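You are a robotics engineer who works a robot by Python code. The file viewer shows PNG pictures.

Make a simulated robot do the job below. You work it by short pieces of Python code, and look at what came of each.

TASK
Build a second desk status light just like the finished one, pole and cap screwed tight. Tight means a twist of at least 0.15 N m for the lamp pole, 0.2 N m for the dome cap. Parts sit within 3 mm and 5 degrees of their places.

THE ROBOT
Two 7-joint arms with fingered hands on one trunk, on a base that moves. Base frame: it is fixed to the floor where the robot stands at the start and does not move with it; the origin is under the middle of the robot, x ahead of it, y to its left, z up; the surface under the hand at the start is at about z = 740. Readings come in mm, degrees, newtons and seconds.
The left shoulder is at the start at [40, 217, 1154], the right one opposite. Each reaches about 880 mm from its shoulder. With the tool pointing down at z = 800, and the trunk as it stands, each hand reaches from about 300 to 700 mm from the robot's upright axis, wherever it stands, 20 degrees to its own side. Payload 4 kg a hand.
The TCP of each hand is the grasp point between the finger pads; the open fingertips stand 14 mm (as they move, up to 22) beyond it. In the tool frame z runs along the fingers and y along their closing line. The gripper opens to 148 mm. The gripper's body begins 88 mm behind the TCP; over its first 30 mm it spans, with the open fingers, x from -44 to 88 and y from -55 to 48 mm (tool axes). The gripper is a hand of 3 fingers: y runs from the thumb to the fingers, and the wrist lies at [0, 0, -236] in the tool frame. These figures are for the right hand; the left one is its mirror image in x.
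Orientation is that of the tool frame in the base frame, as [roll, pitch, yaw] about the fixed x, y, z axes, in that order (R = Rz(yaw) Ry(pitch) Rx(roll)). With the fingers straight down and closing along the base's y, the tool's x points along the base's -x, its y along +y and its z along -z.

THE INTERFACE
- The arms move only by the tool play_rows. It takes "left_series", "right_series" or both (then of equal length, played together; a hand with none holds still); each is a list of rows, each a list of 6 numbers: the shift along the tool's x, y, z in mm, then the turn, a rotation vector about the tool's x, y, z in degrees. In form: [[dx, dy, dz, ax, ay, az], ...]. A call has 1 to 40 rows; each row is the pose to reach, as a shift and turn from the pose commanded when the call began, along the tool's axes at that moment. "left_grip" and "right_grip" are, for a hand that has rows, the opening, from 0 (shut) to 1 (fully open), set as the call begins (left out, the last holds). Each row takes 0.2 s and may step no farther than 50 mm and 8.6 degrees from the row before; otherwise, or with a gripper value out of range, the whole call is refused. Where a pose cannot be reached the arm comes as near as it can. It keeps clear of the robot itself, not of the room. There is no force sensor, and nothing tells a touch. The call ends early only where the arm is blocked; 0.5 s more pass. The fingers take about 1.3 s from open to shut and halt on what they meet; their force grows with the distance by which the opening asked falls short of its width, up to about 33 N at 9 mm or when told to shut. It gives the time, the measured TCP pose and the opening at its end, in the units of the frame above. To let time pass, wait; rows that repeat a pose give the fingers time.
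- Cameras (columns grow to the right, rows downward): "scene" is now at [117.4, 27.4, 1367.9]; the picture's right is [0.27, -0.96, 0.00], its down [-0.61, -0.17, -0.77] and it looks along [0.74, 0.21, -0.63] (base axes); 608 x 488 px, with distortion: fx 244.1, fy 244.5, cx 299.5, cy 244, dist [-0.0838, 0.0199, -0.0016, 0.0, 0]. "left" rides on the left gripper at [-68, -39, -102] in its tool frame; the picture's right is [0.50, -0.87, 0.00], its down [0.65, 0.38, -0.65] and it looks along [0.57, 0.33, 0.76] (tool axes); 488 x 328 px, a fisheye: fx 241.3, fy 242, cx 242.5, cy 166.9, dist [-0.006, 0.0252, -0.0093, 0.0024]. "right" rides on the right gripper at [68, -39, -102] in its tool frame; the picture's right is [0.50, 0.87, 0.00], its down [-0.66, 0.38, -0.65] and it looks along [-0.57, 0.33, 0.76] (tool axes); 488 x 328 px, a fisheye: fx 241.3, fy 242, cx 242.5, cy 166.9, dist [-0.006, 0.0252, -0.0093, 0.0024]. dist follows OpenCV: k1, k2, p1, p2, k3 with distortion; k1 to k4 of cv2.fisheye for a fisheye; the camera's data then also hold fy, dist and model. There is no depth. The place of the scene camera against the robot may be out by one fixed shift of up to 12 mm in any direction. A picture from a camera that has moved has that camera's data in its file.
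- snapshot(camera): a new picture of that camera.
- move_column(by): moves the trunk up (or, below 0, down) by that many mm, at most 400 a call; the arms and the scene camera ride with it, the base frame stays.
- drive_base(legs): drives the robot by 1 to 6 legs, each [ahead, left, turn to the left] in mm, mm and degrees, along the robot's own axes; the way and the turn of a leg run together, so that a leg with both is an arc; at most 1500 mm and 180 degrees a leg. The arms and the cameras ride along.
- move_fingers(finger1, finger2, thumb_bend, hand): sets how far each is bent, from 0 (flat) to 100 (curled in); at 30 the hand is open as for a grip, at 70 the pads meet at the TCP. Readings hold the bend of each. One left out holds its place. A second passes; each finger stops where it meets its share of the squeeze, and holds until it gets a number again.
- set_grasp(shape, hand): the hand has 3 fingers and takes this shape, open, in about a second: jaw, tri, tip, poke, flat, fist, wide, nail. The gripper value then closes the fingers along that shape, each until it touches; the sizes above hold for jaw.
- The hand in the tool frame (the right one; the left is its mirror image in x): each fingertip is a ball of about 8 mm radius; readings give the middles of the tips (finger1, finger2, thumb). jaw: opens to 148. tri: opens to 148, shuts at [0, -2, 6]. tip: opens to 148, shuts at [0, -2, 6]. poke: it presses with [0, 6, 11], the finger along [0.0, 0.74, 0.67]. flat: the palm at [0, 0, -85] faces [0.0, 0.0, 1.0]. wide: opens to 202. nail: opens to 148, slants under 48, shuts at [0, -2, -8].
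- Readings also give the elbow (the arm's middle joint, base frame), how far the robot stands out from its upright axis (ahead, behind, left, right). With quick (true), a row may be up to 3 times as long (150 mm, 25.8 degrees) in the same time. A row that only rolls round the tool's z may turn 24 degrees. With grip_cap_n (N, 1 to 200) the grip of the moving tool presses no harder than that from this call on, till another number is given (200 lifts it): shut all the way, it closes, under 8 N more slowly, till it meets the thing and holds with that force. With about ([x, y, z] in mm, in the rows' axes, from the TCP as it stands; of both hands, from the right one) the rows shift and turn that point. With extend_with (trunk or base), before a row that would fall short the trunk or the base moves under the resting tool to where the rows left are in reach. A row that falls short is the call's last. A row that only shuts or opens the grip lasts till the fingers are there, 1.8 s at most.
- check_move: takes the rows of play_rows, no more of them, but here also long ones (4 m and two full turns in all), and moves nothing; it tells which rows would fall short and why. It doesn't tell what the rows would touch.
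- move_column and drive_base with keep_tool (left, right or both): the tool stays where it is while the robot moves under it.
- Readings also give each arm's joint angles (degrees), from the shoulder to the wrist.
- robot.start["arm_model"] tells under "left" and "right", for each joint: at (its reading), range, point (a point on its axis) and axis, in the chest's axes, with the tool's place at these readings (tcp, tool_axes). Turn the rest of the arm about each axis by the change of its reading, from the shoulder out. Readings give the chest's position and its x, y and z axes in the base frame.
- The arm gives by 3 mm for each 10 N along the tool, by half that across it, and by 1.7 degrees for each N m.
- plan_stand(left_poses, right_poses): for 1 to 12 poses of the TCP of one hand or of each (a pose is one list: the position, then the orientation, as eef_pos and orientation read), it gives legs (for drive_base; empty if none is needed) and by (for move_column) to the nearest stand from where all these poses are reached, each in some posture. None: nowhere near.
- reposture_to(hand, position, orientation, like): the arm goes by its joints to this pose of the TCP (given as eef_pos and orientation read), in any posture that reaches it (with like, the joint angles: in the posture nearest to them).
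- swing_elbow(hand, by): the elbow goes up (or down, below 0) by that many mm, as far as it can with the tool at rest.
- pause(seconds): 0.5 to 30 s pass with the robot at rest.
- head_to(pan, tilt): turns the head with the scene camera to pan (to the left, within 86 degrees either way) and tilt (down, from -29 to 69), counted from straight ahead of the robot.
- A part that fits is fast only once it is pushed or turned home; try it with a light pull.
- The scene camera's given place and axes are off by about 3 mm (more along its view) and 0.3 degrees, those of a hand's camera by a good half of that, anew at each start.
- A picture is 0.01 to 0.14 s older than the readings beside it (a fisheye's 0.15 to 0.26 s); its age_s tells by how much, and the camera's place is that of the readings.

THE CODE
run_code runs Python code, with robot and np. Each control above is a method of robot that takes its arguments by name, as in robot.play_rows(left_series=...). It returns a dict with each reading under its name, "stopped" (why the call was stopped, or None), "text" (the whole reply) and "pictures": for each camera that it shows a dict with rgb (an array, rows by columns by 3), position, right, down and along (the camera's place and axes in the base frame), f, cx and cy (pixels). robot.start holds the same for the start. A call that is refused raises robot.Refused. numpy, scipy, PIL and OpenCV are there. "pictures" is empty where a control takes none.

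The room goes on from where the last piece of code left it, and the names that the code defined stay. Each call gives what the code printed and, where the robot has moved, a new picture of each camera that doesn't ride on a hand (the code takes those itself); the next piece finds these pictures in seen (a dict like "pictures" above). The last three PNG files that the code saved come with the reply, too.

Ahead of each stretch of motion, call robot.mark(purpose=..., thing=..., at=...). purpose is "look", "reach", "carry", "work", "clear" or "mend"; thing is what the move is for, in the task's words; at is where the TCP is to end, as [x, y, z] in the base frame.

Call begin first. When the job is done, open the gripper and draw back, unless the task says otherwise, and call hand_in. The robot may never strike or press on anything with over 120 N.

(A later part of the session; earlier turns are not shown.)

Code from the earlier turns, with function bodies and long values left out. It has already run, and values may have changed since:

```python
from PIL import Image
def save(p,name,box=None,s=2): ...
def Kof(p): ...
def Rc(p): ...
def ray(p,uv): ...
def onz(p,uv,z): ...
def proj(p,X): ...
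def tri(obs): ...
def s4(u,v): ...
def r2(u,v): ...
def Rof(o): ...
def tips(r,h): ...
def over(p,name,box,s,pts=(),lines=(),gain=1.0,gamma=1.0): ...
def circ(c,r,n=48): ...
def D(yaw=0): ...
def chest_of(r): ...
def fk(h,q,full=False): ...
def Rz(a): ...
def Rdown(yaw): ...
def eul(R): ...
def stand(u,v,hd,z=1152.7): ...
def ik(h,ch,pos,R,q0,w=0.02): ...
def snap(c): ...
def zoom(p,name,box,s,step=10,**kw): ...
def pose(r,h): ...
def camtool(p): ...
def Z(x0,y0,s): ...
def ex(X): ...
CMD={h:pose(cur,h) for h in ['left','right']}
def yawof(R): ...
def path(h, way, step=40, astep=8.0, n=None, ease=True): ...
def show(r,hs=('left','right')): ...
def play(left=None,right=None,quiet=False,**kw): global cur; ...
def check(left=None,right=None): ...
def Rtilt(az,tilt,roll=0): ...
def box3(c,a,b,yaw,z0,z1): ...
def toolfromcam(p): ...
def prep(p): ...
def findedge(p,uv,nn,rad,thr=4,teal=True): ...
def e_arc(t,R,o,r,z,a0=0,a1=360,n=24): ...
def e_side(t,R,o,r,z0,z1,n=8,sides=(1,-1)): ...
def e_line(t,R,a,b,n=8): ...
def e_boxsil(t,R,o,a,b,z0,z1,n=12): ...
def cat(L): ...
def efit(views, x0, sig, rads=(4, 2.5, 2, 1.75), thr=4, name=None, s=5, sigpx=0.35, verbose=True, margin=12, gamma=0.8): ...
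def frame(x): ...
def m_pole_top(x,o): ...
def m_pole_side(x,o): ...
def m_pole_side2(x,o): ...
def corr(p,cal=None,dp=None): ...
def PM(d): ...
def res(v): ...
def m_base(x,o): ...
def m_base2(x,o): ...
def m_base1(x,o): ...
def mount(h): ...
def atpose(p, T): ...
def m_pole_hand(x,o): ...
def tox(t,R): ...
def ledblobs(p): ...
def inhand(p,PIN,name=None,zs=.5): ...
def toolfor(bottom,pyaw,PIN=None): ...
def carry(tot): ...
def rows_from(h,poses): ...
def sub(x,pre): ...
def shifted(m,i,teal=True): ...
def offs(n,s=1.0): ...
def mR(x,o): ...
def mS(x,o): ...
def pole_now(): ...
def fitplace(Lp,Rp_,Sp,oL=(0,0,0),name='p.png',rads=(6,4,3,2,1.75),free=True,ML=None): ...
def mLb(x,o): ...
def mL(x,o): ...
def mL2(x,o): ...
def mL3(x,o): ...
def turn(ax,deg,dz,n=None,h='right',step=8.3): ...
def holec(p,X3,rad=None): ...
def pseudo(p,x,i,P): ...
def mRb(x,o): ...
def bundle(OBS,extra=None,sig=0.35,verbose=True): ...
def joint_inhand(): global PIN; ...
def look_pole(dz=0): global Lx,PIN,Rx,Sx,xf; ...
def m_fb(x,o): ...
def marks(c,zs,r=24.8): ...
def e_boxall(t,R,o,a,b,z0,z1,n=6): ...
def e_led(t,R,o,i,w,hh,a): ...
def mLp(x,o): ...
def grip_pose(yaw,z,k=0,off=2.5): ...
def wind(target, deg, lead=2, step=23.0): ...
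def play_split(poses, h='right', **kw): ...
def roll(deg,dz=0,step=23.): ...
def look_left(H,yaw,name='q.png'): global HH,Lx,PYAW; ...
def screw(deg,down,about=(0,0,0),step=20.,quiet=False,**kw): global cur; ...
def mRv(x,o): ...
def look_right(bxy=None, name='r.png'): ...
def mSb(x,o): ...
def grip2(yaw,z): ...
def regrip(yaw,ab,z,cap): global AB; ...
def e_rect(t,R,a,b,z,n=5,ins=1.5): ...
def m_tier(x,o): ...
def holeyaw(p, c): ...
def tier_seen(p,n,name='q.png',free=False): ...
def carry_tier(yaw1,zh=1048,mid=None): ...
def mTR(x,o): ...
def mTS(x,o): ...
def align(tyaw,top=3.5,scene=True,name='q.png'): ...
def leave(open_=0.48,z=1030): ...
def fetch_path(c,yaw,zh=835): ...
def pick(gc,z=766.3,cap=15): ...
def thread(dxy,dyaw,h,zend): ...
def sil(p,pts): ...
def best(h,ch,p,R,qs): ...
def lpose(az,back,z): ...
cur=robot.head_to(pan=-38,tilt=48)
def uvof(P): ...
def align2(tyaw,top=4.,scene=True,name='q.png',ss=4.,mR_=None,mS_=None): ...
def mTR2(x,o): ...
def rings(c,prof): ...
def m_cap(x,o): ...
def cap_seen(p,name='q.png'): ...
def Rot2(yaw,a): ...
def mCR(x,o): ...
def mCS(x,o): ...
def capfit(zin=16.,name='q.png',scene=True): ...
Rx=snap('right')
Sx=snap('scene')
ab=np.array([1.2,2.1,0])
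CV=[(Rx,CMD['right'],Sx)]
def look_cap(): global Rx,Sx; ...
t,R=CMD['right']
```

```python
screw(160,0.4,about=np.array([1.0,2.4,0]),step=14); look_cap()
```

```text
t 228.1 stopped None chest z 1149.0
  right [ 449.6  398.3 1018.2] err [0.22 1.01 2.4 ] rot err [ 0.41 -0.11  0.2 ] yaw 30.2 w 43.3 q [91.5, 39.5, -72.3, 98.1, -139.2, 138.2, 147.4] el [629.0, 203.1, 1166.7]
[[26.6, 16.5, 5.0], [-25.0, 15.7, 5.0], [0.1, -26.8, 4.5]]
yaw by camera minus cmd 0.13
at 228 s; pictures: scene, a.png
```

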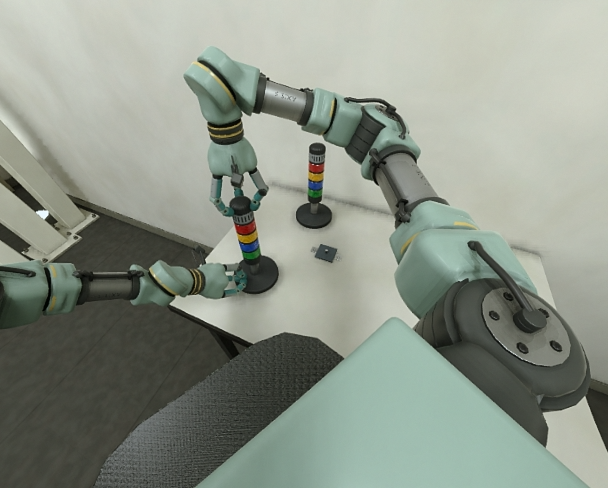

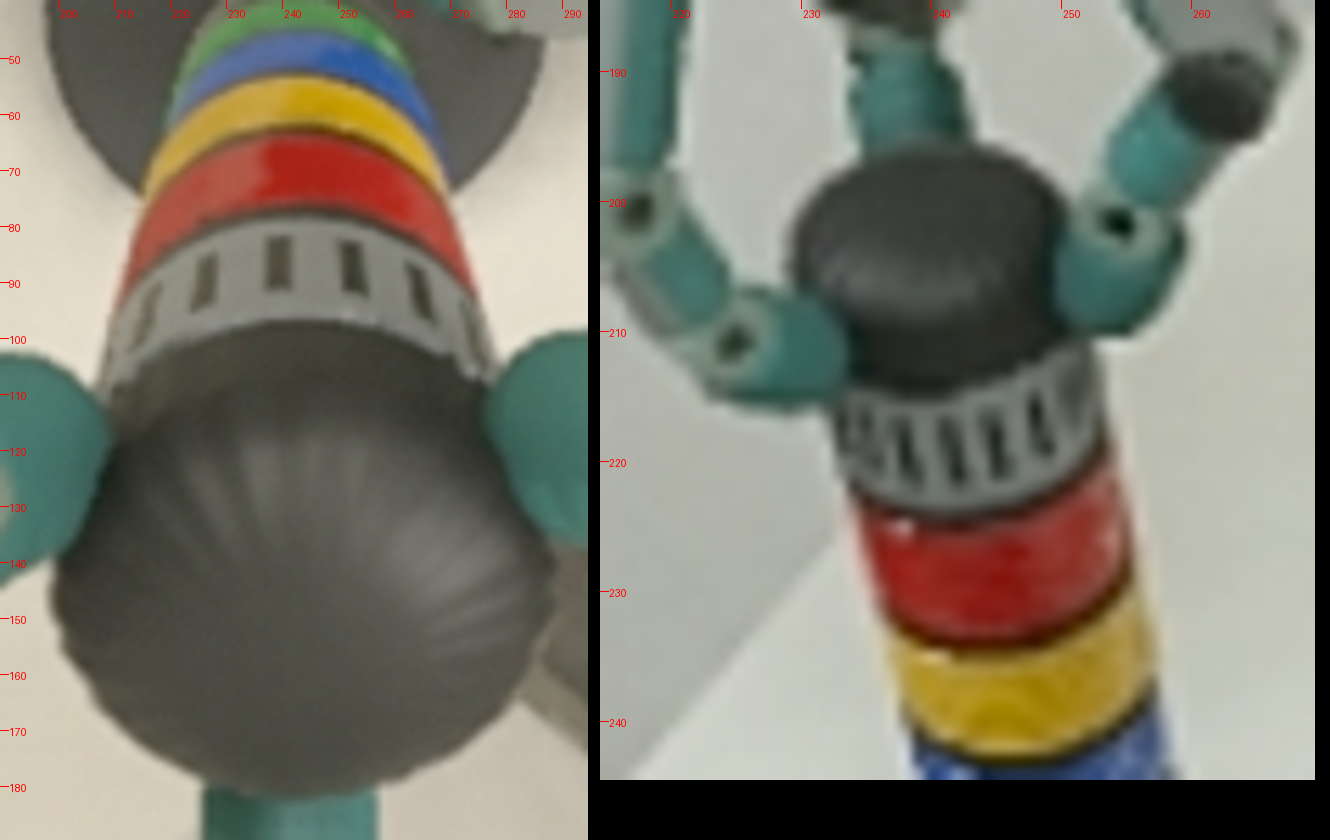

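```python
ab=np.array([.9,2.3,0])
t,R=CMD['right']; AXc=(t+R@np.array([1.0,2.4,0]))[:2]; print(AXc)
def regrip_cap(yaw,z,cap):
    t,R=CMD['right']; tg=np.r_[AXc,z]-Rdown(yaw)@ab
    play(right=[(t,R),(t+(tg-t)*.4,R),(tg,R)],right_grip=0.46,quiet=True)
    play(right=roll((yaw-yawof(R))%360))
    play(right=[CMD['right']],right_grip=0.0,grip_cap_n=cap); print(cur['right_fingertips'])
regrip_cap(352,1016.0,15); look_cap(); Image.open('a.png').save('b.png')
screw(110,0.3,about=ab,step=12); look_cap()
```

```text
[447.32 398.87]
t 233.4 stopped None chest z 1149.0
  right [ 447.6  398.1 1016.1] err [-0.29  1.63  0.1 ] rot err [-0.21 -0.07  0.1 ] yaw -7.9 w 68.2 q [115.5, 38.9, -109.6, 98.0, -102.9, 102.1, -158.2] el [623.0, 181.5, 1271.0]
t 235.0 stopped None chest z 1149.0
  right [ 447.7  398.  1015.8] err [-0.19  1.53 -0.2 ] rot err [-0.11 -0.09 -0.  ] yaw -8.0 w 43.7 q [115.4, 39.0, -109.5, 98.1, -102.9, 102.0, -157.9] el [623.5, 178.4, 1269.5]
[[28.2, 15.1, 6.0], [-24.1, 14.3, 5.3], [0.2, -26.3, 5.1]]
yaw by camera minus cmd -0.05
t 237.8 stopped None chest z 1149.0
  right [ 445.5  399.5 1015.7] err [0.64 0.35 0.  ] rot err [ 0.17 -0.32 -0.2 ] yaw -118.2 w 43.7 q [110.2, 39.5, -101.5, 97.9, -109.8, 108.7, -49.1] el [628.0, 187.9, 1247.3]
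[[26.8, 16.0, 5.5], [-25.7, 12.9, 4.8], [0.2, -26.3, 5.1]]
yaw by camera minus cmd -0.12
at 238 s; pictures: scene, b.png, a.png
```

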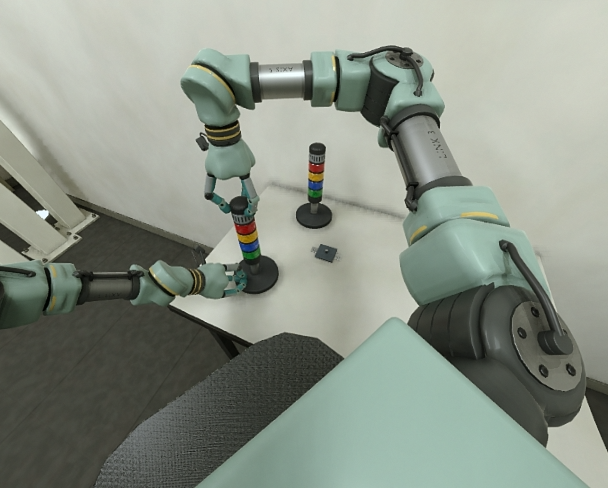

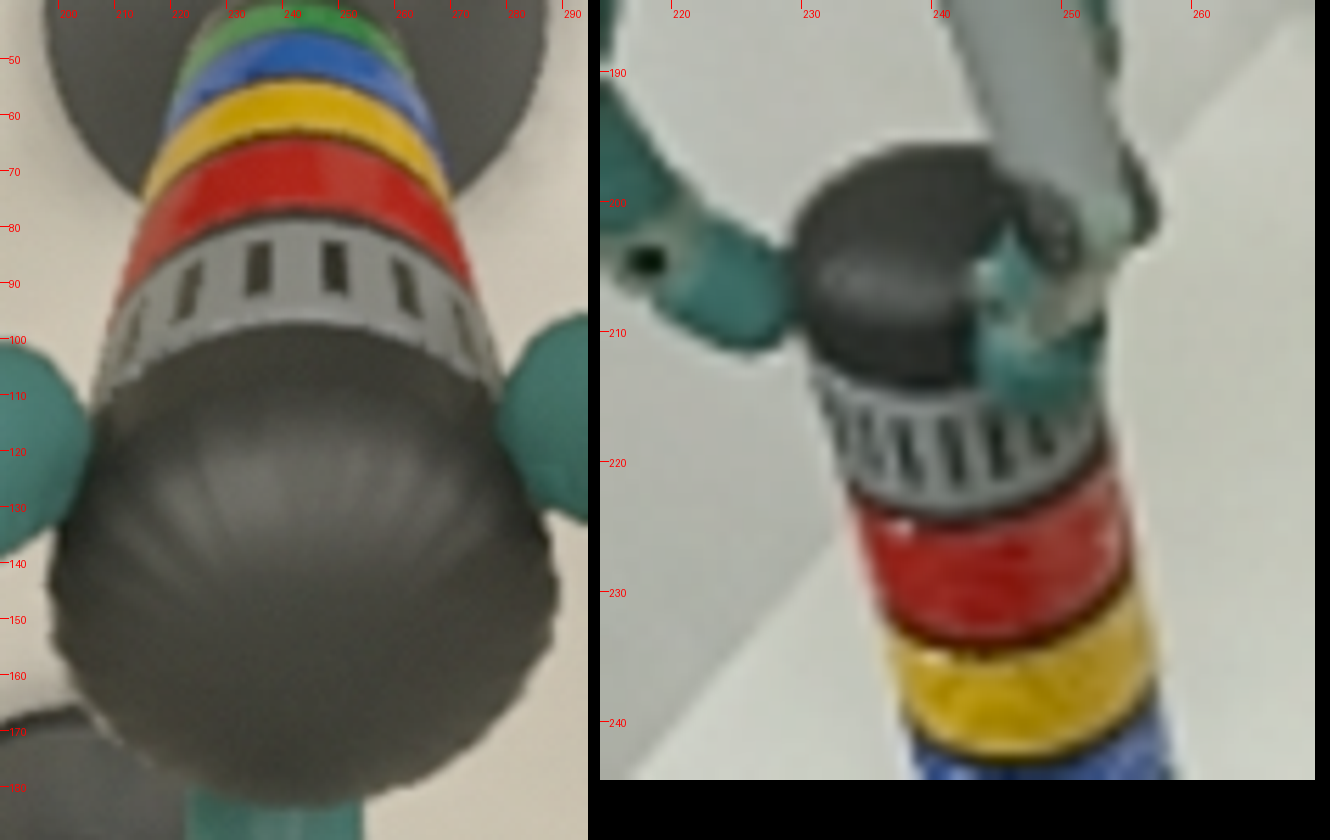

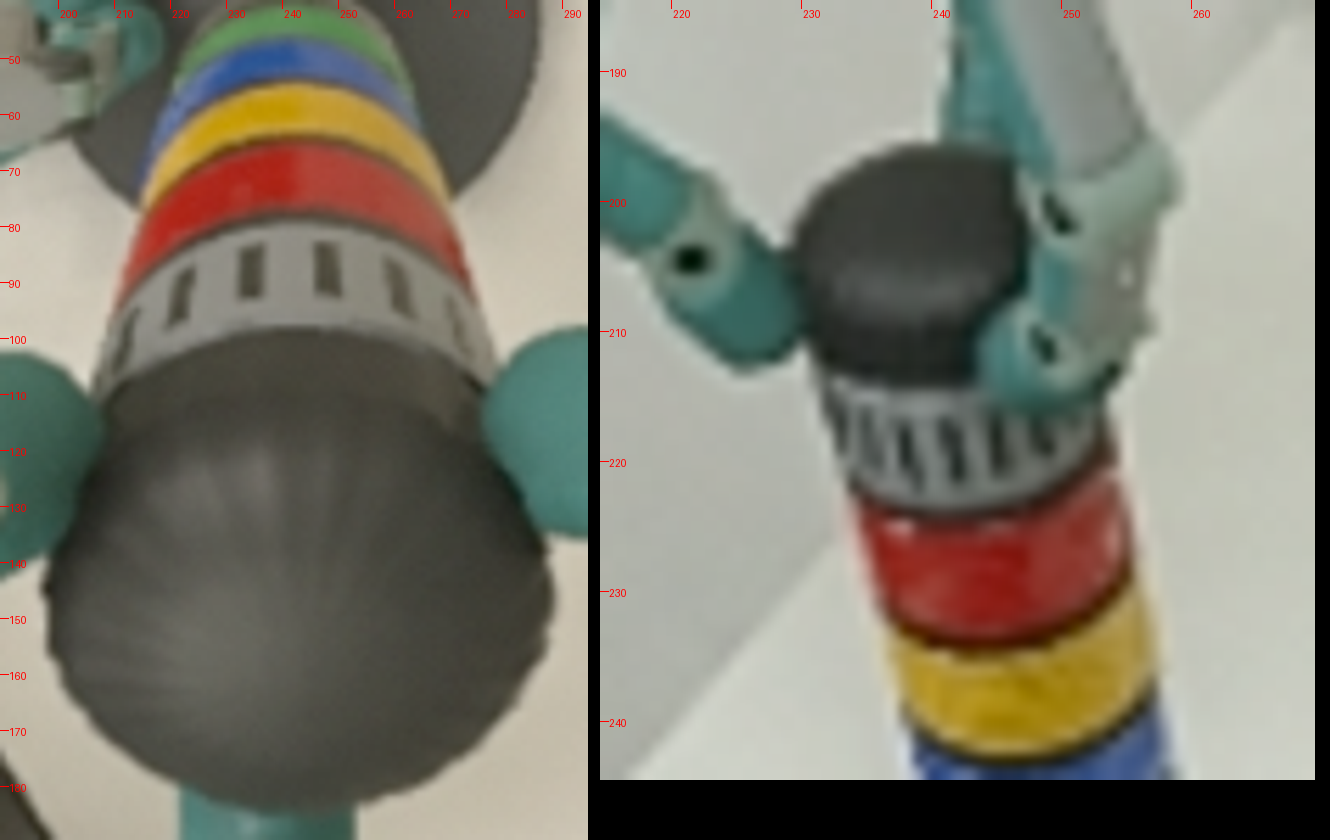

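```python
def lag():
    return (yawof(pose(cur,'right')[1])-yawof(CMD['right'][1])+180)%360-180
for k in range(2):
    screw(105,0.35,about=ab,step=12); look_cap()
    if lag()>0.35: break
    if k==0: Image.open('a.png').save('b.png')
```

```text
t 240.3 stopped None chest z 1150.7
  right [ 448.2  402.1 1014.2] err [-0.03  0.93 -1.15] rot err [ 0.14  0.   -0.2 ] yaw 136.8 w 43.8 q [102.2, 40.3, -89.6, 97.1, -120.5, 119.6, 51.0] el [630.5, 191.6, 1213.2]
[[26.9, 15.1, 5.5], [-25.2, 14.4, 4.3], [0.2, -26.3, 5.1]]
yaw by camera minus cmd -0.27
t 242.7 stopped None chest z 1150.1
  right [ 450.9  397.7 1016.3] err [1.6 0.3 1.3] rot err [0.22 0.02 0.  ] yaw 32.0 w 43.1 q [92.9, 40.0, -75.2, 98.2, -135.5, 134.3, 147.9] el [634.5, 196.7, 1172.9]
[[28.1, 15.9, 6.8], [-24.7, 14.8, 5.7], [0.1, -26.3, 5.4]]
yaw by camera minus cmd 0.06
at 243 s; pictures: scene, b.png, a.png
```

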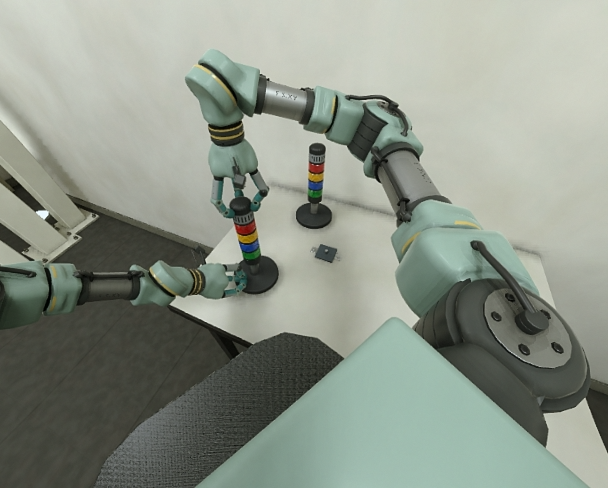

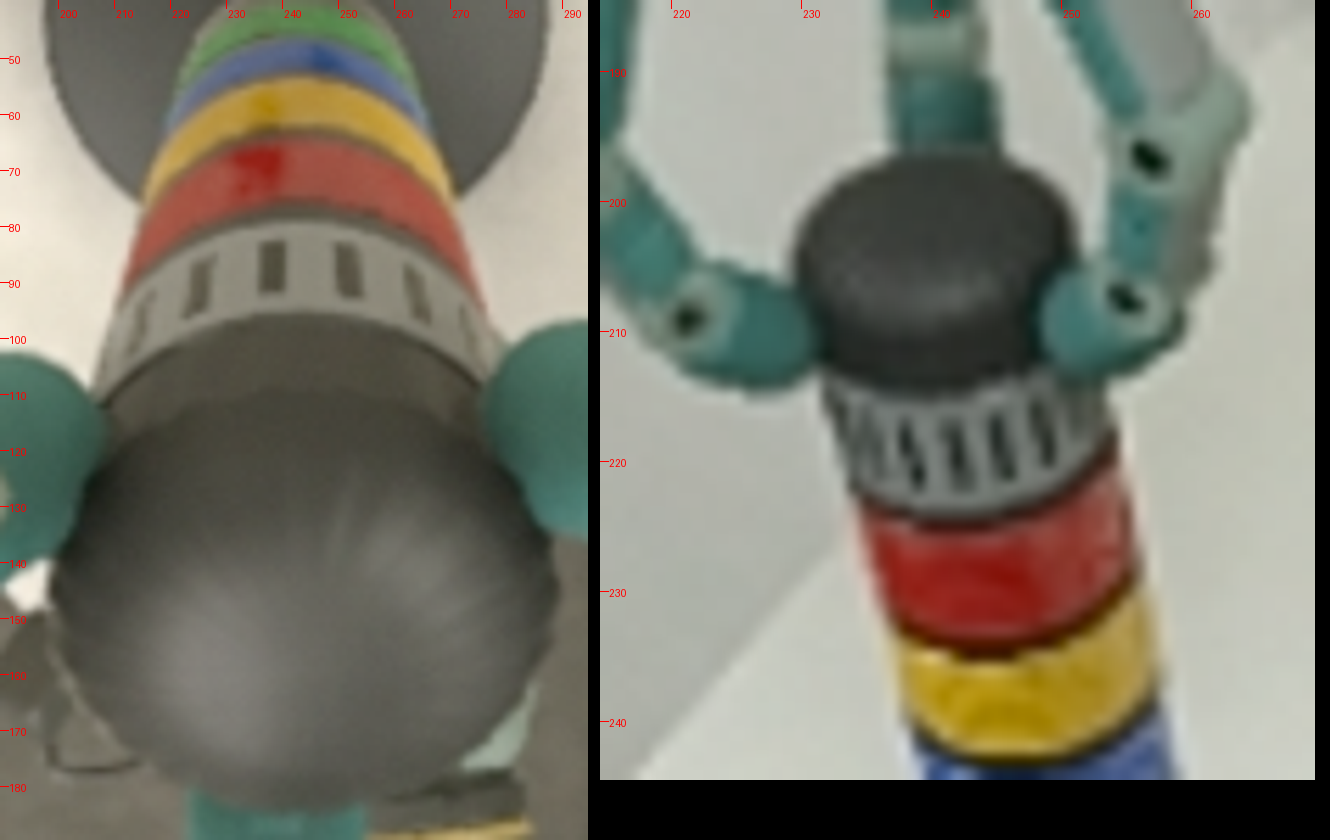

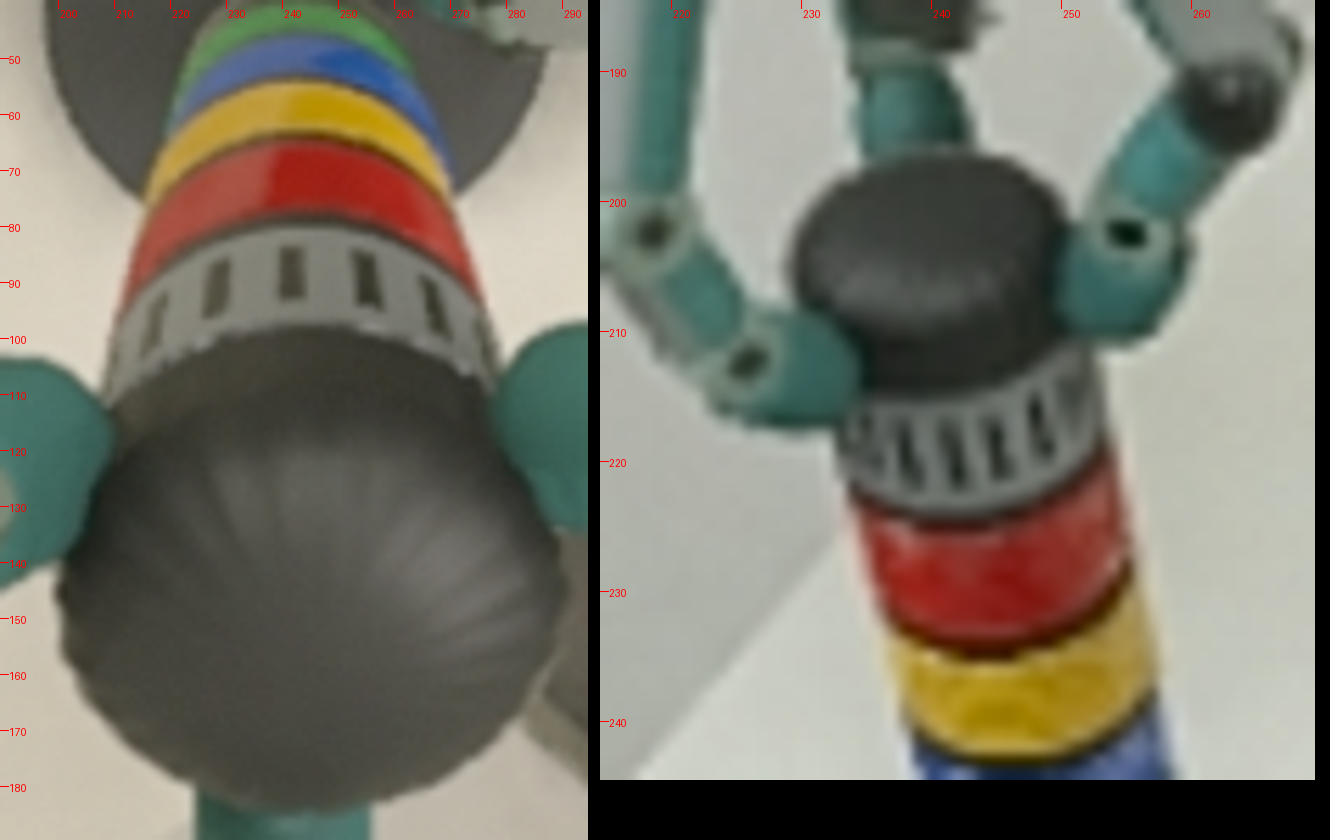

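```python
regrip_cap(352,1015.2,15)
for k in range(4):
    screw(80,0.2,about=ab,step=11); look_cap()
    if lag()>0.3: break
print('turned',80*(k+1))
```

```text
t 247.9 stopped None chest z 1150.0
  right [ 448.9  397.  1014.8] err [ 1.01  0.53 -0.4 ] rot err [ 0.11  0.09 -0.  ] yaw -8.0 w 67.2 q [115.8, 39.0, -110.2, 98.5, -102.4, 101.0, -157.5] el [625.0, 177.2, 1274.1]
t 249.5 stopped None chest z 1150.0
  right [ 447.4  396.2 1015.3] err [-0.49 -0.27  0.1 ] rot err [-0.08  0.11 -0.2 ] yaw -8.2 w 41.7 q [115.7, 39.1, -110.2, 98.5, -102.3, 101.1, -157.3] el [625.7, 177.5, 1272.1]
[[28.6, 15.8, 5.2], [-25.7, 14.2, 4.7], [-0.1, -24.6, 6.4]]
t 251.9 stopped None chest z 1150.0
  right [ 443.3  399.7 1015. ] err [-1.75  1.81  0.  ] rot err [ 0.09  0.2  -0.2 ] yaw -88.2 w 41.6 q [112.0, 39.4, -104.6, 98.2, -106.8, 105.5, -78.0] el [628.8, 181.9, 1258.0]
[[28.6, 15.8, 5.2], [-25.7, 14.2, 4.7], [-0.3, -26.2, 5.9]]
yaw by camera minus cmd -0.26
t 254.3 stopped None chest z 1149.5
  right [ 445.3  402.9 1015.2] err [-0.66  1.97  0.4 ] rot err [ 0.39  0.08 -0.4 ] yaw -168.4 w 41.4 q [106.6, 39.8, -96.4, 97.4, -114.3, 112.9, -0.6] el [630.9, 192.6, 1232.6]
[[28.6, 15.8, 5.2], [-24.9, 14.5, 5.5], [0.0, -25.0, 6.6]]
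yaw by camera minus cmd -0.35
t 256.6 stopped None chest z 1149.5
  right [ 449.1  402.8 1014.6] err [-0.01  2.23  0.  ] rot err [ 0.15 -0.37 -0.3 ] yaw 111.7 w 41.5 q [100.9, 40.3, -87.7, 97.3, -122.8, 121.7, 75.1] el [634.8, 194.8, 1207.9]
[[28.6, 15.8, 5.2], [-24.9, 14.5, 5.5], [0.0, -25.0, 6.6]]
yaw by camera minus cmd -0.24
t 259.0 stopped None chest z 1146.1
  right [ 450.   397.5 1013.4] err [ 0.7  0.1 -1. ] rot err [ 0.11 -0.17 -0.3 ] yaw 31.7 w 41.4 q [93.9, 40.0, -76.0, 98.1, -134.8, 134.2, 148.4] el [632.8, 203.4, 1174.4]
[[27.9, 15.9, 5.6], [-24.9, 14.5, 5.5], [0.0, -25.0, 6.6]]
yaw by camera minus cmd -0.27
turned 320
at 259 s; pictures: scene, a.png
```

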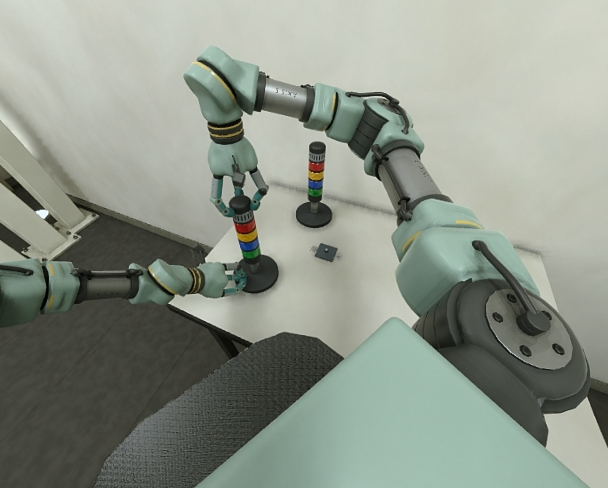

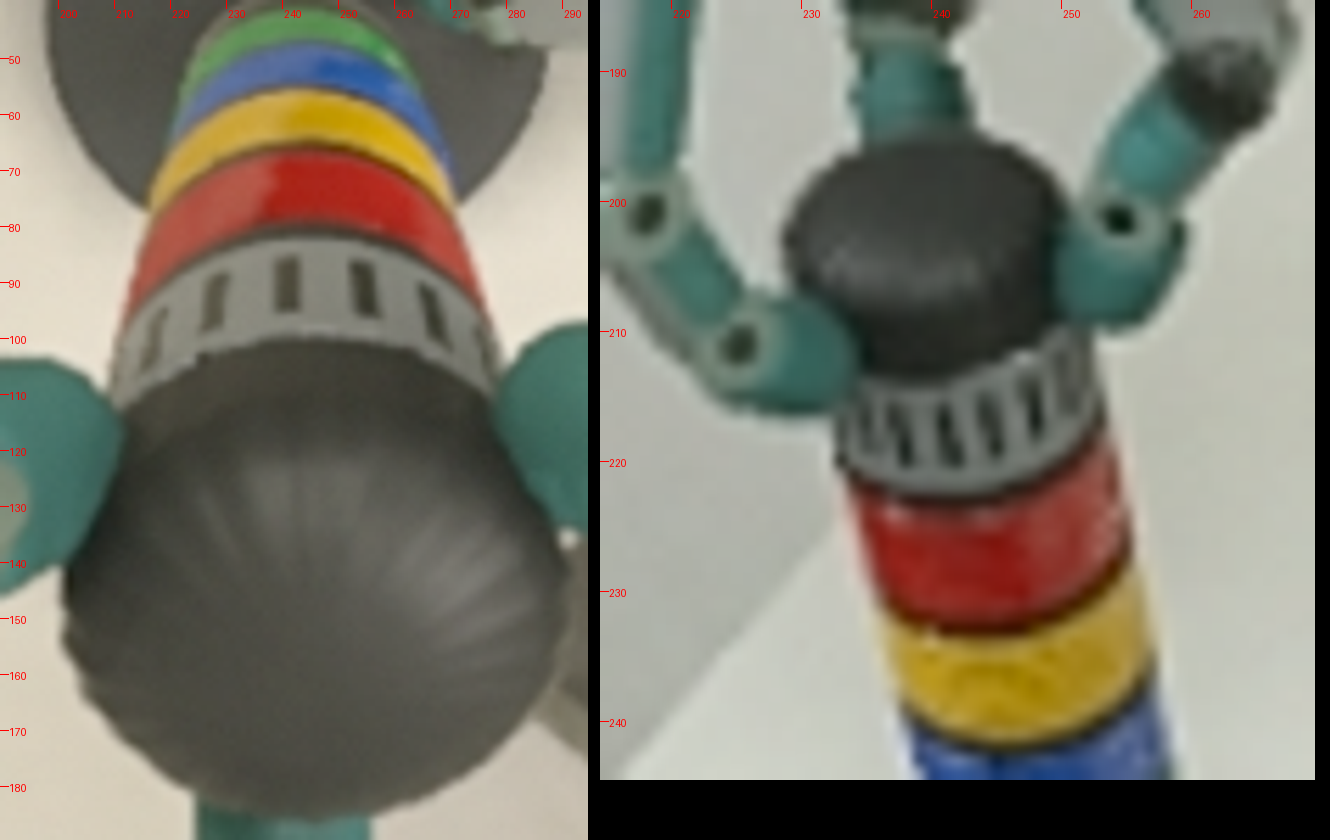

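```python
def mG(x,o):
    t=np.array([447,399.8,740.1]);R=np.eye(3); tp=t+[0,0,100.5]; tt=tp+[0,0,160+x['gap']]
    L=[e_arc(t,R,o,67.2,14,-130,-80,10),e_arc(t,R,o,67.2,14,80,130,10),e_arc(t,R,o,67.2,0,-65,65,16),e_side(tp,R,o,24.7,4,150,14)]
    L+=[e_arc(tp,R,o,24.6,z+x['band'],-45,45,10) for z in (96,128)]
    L+=[e_arc(tt,R,o,24.3,0,-45,45,14),e_arc(tt,R,o,24.3,13,75,150,14),e_arc(tt,R,o,24.3,13,210,285,14)]
    return cat(L)
for i,(p,c,s_) in enumerate(CV):
    t,R=toolfromcam(p); o=np.array([447,399.8,1016.5])-(t+R@[1.5,2,0]); o[2]=0
    x=efit([(p,shifted(mG,0))],dict(gap=2,band=6.5,o0x=o[0],o0y=o[1],o0z=0),dict(gap=2,o0x=2,o0y=2,o0z=2),rads=(3,2,1.5,1.5),verbose=False,thr=2.5,name='q.png' if i==len(CV)-1 else None)
    print(i,'yaw',round(yawof(c[1])),'gap',round(x['gap'],2),'tool z',round(t[2]+x['o0z'],1),'cmd',c[0][2].round(1))
```

```text
0 yaw -10 gap 5.46 tool z 1021.0 cmd 1018.0
1 yaw -170 gap -1.01 tool z 1014.1 cmd 1016.2
2 yaw 30 gap 1.1 tool z 1016.0 cmd 1015.8
3 yaw -8 gap 0.84 tool z 1014.7 cmd 1016.0
4 yaw -118 gap 1.51 tool z 1014.1 cmd 1015.7
5 yaw 137 gap -1.7 tool z 1012.2 cmd 1015.4
6 yaw 32 gap 0.06 tool z 1013.0 cmd 1015.0
7 yaw -88 gap 0.56 tool z 1013.3 cmd 1015.0
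8 yaw -168 gap -1.72 tool z 1012.1 cmd 1014.8
9 yaw 112 gap 3.74 tool z 1015.9 cmd 1014.6
10 yaw 32 gap 4.01 tool z 1016.9 cmd 1014.4
at 259 s; pictures: q.png
```

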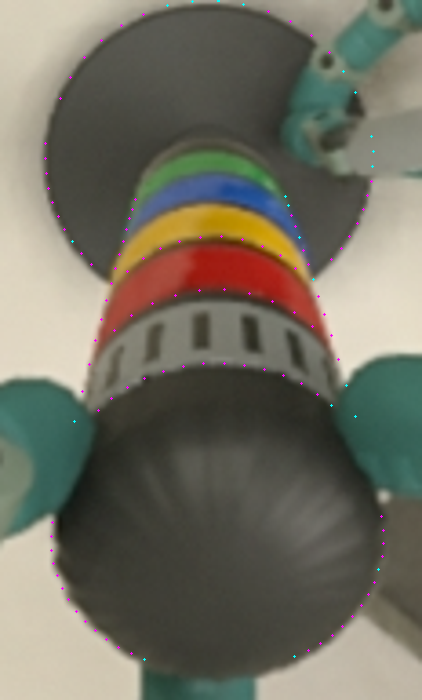

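```python
import matplotlib
```

```text
Traceback (most recent call last):
  File "code109", line 2, in <module>
    import matplotlib
ModuleNotFoundError: No module named 'matplotlib'
at 259 s; pictures: none, as the robot has not moved
```

```python
def edge_z(p,zs,az=(-25,25),rr=24.5,c=(447,399.8),far=False,rad=2.2):
    # mean shift (px, along the picture's normal) of real edges from rings at heights zs
    cc=corr(p); out=[]
    for z in zs:
        P,T=e_arc(np.array([*c,0.]),np.eye(3),cc['position'],rr,z,*az,15); uv=proj(cc,P); tt=proj(cc,P+.1*T)-uv; nn=np.c_[-tt[:,1],tt[:,0]]; nn/=np.linalg.norm(nn,axis=1)[:,None]
        upv=proj(cc,P+[0,0,1])-uv; k=(upv*nn).sum(1); e,ok=findedge(p,uv,nn,rad,3); out.append(z+np.median((((e-uv)*nn).sum(1)/k)[ok]) if ok.sum()>3 else np.nan)
    return np.array(out)
def col(p,u0,u1,v0,v1):
    a=p['rgb'].astype(float)[v0:v1,u0:u1].mean((1,2)); return a
ims=[]
for i in (2,6,10):
    p,c,s_=CV[i]; ims.append(zoom(p,None,(215,70,275,115),7,gamma=.7))
for i in (2,6,10):
    p,c,s_=CV[i]; ims.append(zoom(s_,None,(225,190,260,230),12,gamma=.7))
im=Image.new('RGB',(1260,800))
for k in range(3): im.paste(ims[k],(420*k,0)); im.paste(ims[3+k],(420*k,320))
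im.save('a.png')
for i,(p,c,s_) in enumerate(CV):
    b=edge_z(s_,[1000.6],az=(-35,15),rad=2.5)[0]; ref=edge_z(s_,[840.6+128+6],az=(-35,15),rad=2.)[0]; top=edge_z(s_,[1018],az=(165,200),rr=19,rad=3)[0]
    print(i,round(yawof(c[1])),'cap bottom',round(b-ref,2),'cap top',round(top-ref,2))
```

```text
0 -10 cap bottom 27.05 cap top 45.92
1 -170 cap bottom nan cap top 45.72
2 30 cap bottom 25.67 cap top nan
3 -8 cap bottom 26.72 cap top 45.71
4 -118 cap bottom 27.31 cap top 45.4
5 137 cap bottom 26.03 cap top 44.45
6 32 cap bottom 25.51 cap top nan
7 -88 cap bottom 25.79 cap top nan
8 -168 cap bottom nan cap top 44.47
9 112 cap bottom 25.3 cap top 43.88
10 32 cap bottom 24.9 cap top nan
at 259 s; pictures: a.png
```

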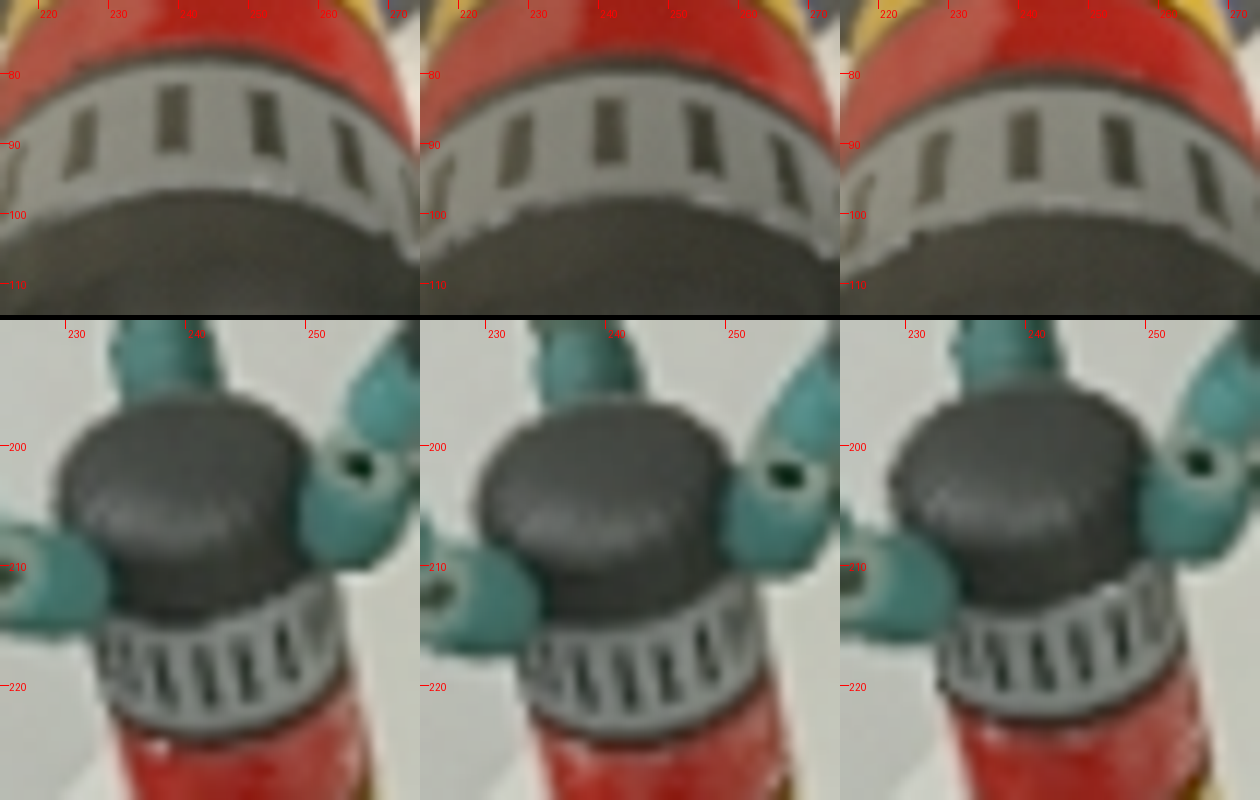

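```python
import inspect
print(CMD['right'][0], yawof(CMD['right'][1]), CMD['left'][0])
```

```text
[ 449.3  397.4 1014.4] 31.999999999999982 [394.5 399.8 767.3]
at 259 s; pictures: none, as the robot has not moved
```

```python
robot.mark(purpose='work',thing='dome cap',at=[449,397,1014])
regrip_cap(352,1014.4,18)
print('lag',lag())
screw(160,0.4,about=ab,step=16)
print('lag',lag())
look_cap()
```

```text
t 264.3 stopped None chest z 1146.3
  right [ 448.2  397.  1014.4] err [0.31 0.53 0.  ] rot err [0.21 0.07 0.1 ] yaw -7.9 w 67.9 q [116.2, 38.9, -110.4, 98.1, -102.1, 101.3, -158.0] el [623.9, 177.3, 1270.1]
t 266.5 stopped None chest z 1146.2
  right [ 448.3  397.2 1014.2] err [ 0.41  0.73 -0.2 ] rot err [ 0.11  0.09 -0.  ] yaw -8.0 w 41.0 q [116.2, 38.9, -110.4, 98.2, -102.1, 101.4, -157.9] el [626.2, 177.0, 1269.4]
[[29.2, 15.6, 5.9], [-23.9, 14.9, 6.0], [-1.0, -27.2, 6.3]]
lag -0.00017453301376235686
t 269.1 stopped None chest z 1146.0
  right [ 444.5  403.  1013.2] err [-1.46  2.07 -0.8 ] rot err [-0.02  0.1   0.  ] yaw -168.0 w 41.0 q [108.4, 39.6, -98.5, 97.0, -112.2, 111.6, -0.9] el [629.2, 187.7, 1237.2]
[[27.2, 15.8, 5.7], [-24.9, 13.9, 5.9], [-0.5, -25.0, 5.4]]
lag 2.842170943040401e-14
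yaw by camera minus cmd 0.07
at 269 s; pictures: scene, a.png
```

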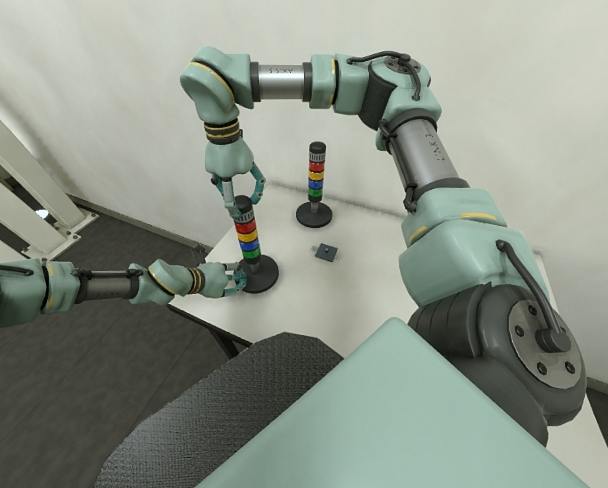

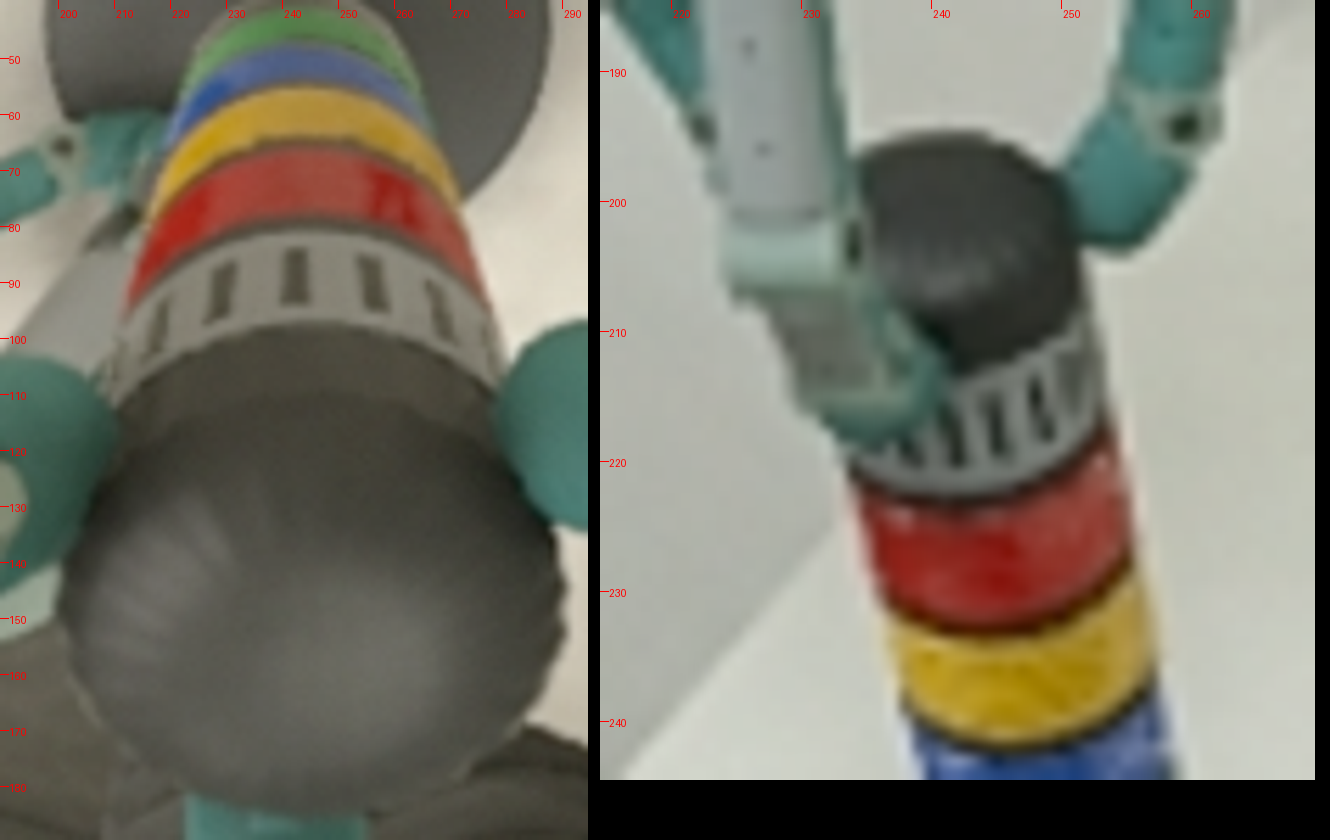

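```python
screw(80,0.2,about=ab,step=14)
print('lag',lag())
look_cap()
if lag()<0.3:
    screw(80,0.2,about=ab,step=14)
    print('lag',lag())
    look_cap()
```

```text
t 270.9 stopped None chest z 1146.0
  right [ 449.6  401.9 1013.5] err [ 0.49  1.33 -0.3 ] rot err [ 0.41  0.06 -0.4 ] yaw 111.6 w 41.0 q [101.6, 40.5, -88.0, 97.5, -122.0, 121.0, 75.5] el [633.6, 189.9, 1207.2]
[[27.2, 15.8, 5.7], [-24.9, 13.9, 5.9], [-0.5, -25.0, 5.4]]
lag -0.40069812673860383
yaw by camera minus cmd -0.39
t 272.8 stopped None chest z 1145.5
  right [ 448.9  398.  1014.1] err [-0.4  0.6  0.5] rot err [ 0.19 -0.12 -0.2 ] yaw 31.8 w 41.0 q [94.6, 40.0, -77.2, 98.1, -133.4, 132.7, 149.3] el [630.2, 196.8, 1177.9]
[[27.2, 15.8, 5.7], [-24.9, 13.9, 5.9], [-0.5, -25.0, 5.4]]
lag -0.19965093450400673
yaw by camera minus cmd -0.3
at 273 s; pictures: scene, a.png
```

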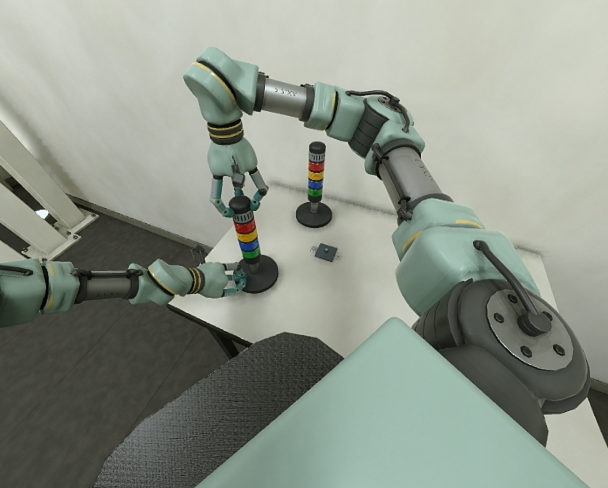

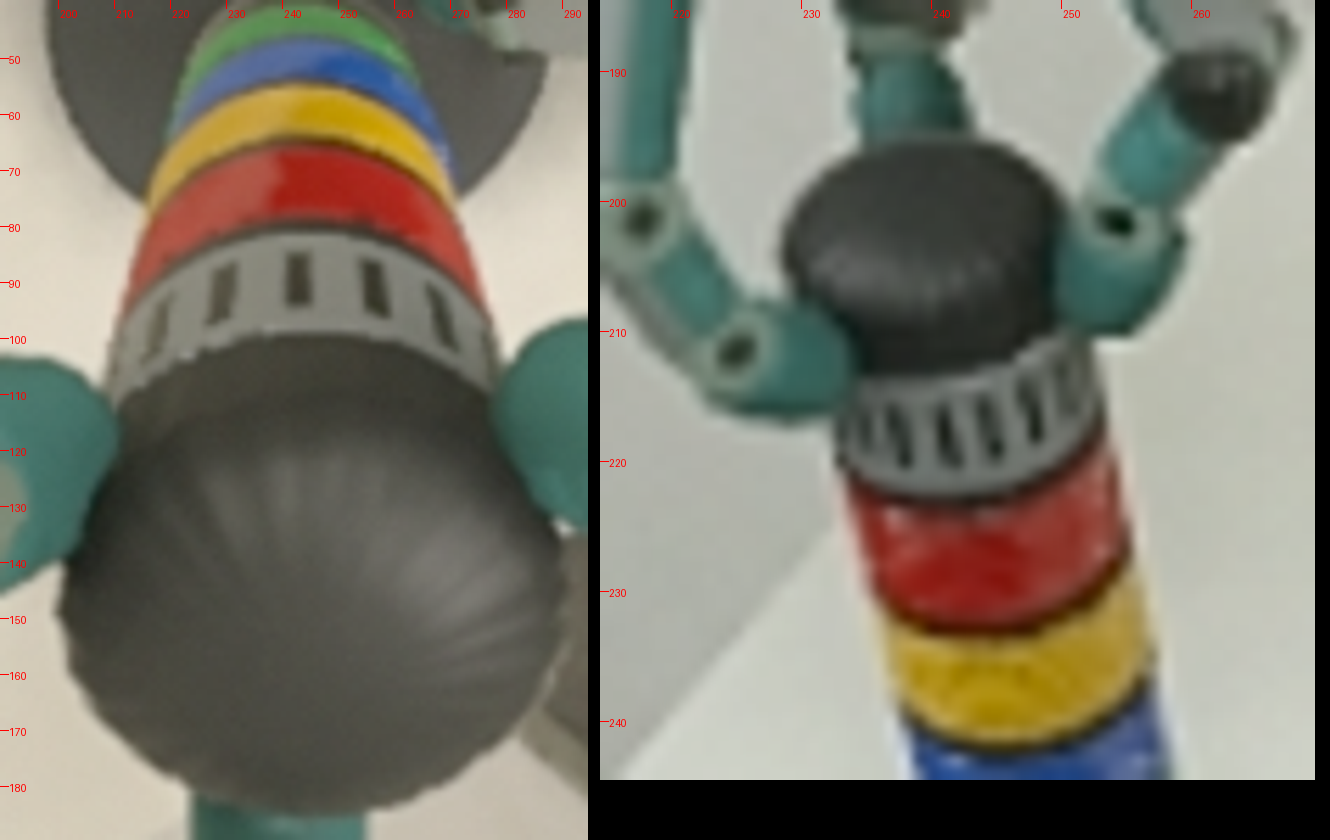

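```python
regrip_cap(352,1013.8,20)
print('lag',lag())
tot=1280
for d in (120,70,70,60):
    screw(d,d/400,about=ab,step=14); tot+=d
    print(tot,'lag',lag())
    look_cap()
    if lag()>0.3: break
```

```text
t 278.6 stopped None chest z 1145.5
  right [ 447.2  397.6 1014.7] err [-0.69  1.13  0.9 ] rot err [ 0.5  -0.07  0.2 ] yaw -7.8 w 67.6 q [116.4, 38.9, -110.6, 98.5, -102.0, 100.8, -157.6] el [623.0, 176.2, 1271.5]
t 280.7 stopped None chest z 1145.4
  right [ 448.5  397.7 1013. ] err [ 0.61  1.23 -0.8 ] rot err [ 0.4  -0.06  0.  ] yaw -8.0 w 43.1 q [116.4, 39.0, -110.6, 98.6, -102.1, 100.8, -157.4] el [623.0, 176.2, 1271.5]
[[28.2, 15.9, 5.0], [-23.5, 13.1, 5.3], [-0.2, -26.5, 5.5]]
lag 5.684341886080802e-14
t 283.2 stopped None chest z 1144.8
  right [ 443.7  399.5 1013.4] err [-1.25 -0.08 -0.1 ] rot err [-0.04 -0.22 -0.  ] yaw -128.0 w 43.1 q [110.9, 39.2, -102.3, 97.5, -108.8, 108.3, -39.4] el [629.1, 185.6, 1251.1]
[[28.4, 15.7, 5.4], [-23.5, 13.1, 5.3], [-0.2, -26.5, 5.5]]
1400 lag -0.00034906709089455035
yaw by camera minus cmd -0.04
t 284.8 stopped None chest z 1144.7
  right [ 446.3  403.  1012.7] err [-0.87  1.66 -0.62] rot err [ 0.16 -0.16 -0.1 ] yaw 161.9 w 43.3 q [106.7, 39.8, -95.9, 97.1, -114.7, 114.0, 28.4] el [632.2, 189.3, 1228.6]
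[[28.4, 15.7, 5.4], [-23.9, 15.2, 5.3], [-0.2, -26.5, 5.5]]
1470 lag -0.09965093290904292
yaw by camera minus cmd -0.01
t 286.4 stopped None chest z 1146.5
  right [ 449.6  402.1 1012.5] err [ 0.02  2.25 -0.65] rot err [ 0.2   0.01 -0.2 ] yaw 91.8 w 43.3 q [100.0, 40.5, -85.9, 97.5, -124.1, 123.1, 94.3] el [632.5, 193.0, 1198.3]
[[28.4, 15.7, 5.4], [-23.9, 15.2, 5.3], [-0.2, -26.5, 5.5]]
1540 lag -0.19999999999998863
yaw by camera minus cmd -0.27
t 288.0 stopped None chest z 1146.5
  right [ 451.4  398.9 1012.6] err [ 2.1  1.5 -0.4] rot err [0.31 0.07 0.3 ] yaw 32.3 w 43.1 q [94.5, 40.3, -77.4, 98.4, -132.9, 131.8, 149.5] el [631.8, 195.0, 1179.0]
[[28.4, 15.7, 5.4], [-23.9, 15.2, 5.3], [-0.2, -26.5, 5.5]]
1600 lag 0.30052360329474936
yaw by camera minus cmd 0.22
at 288 s; pictures: scene, a.png
```

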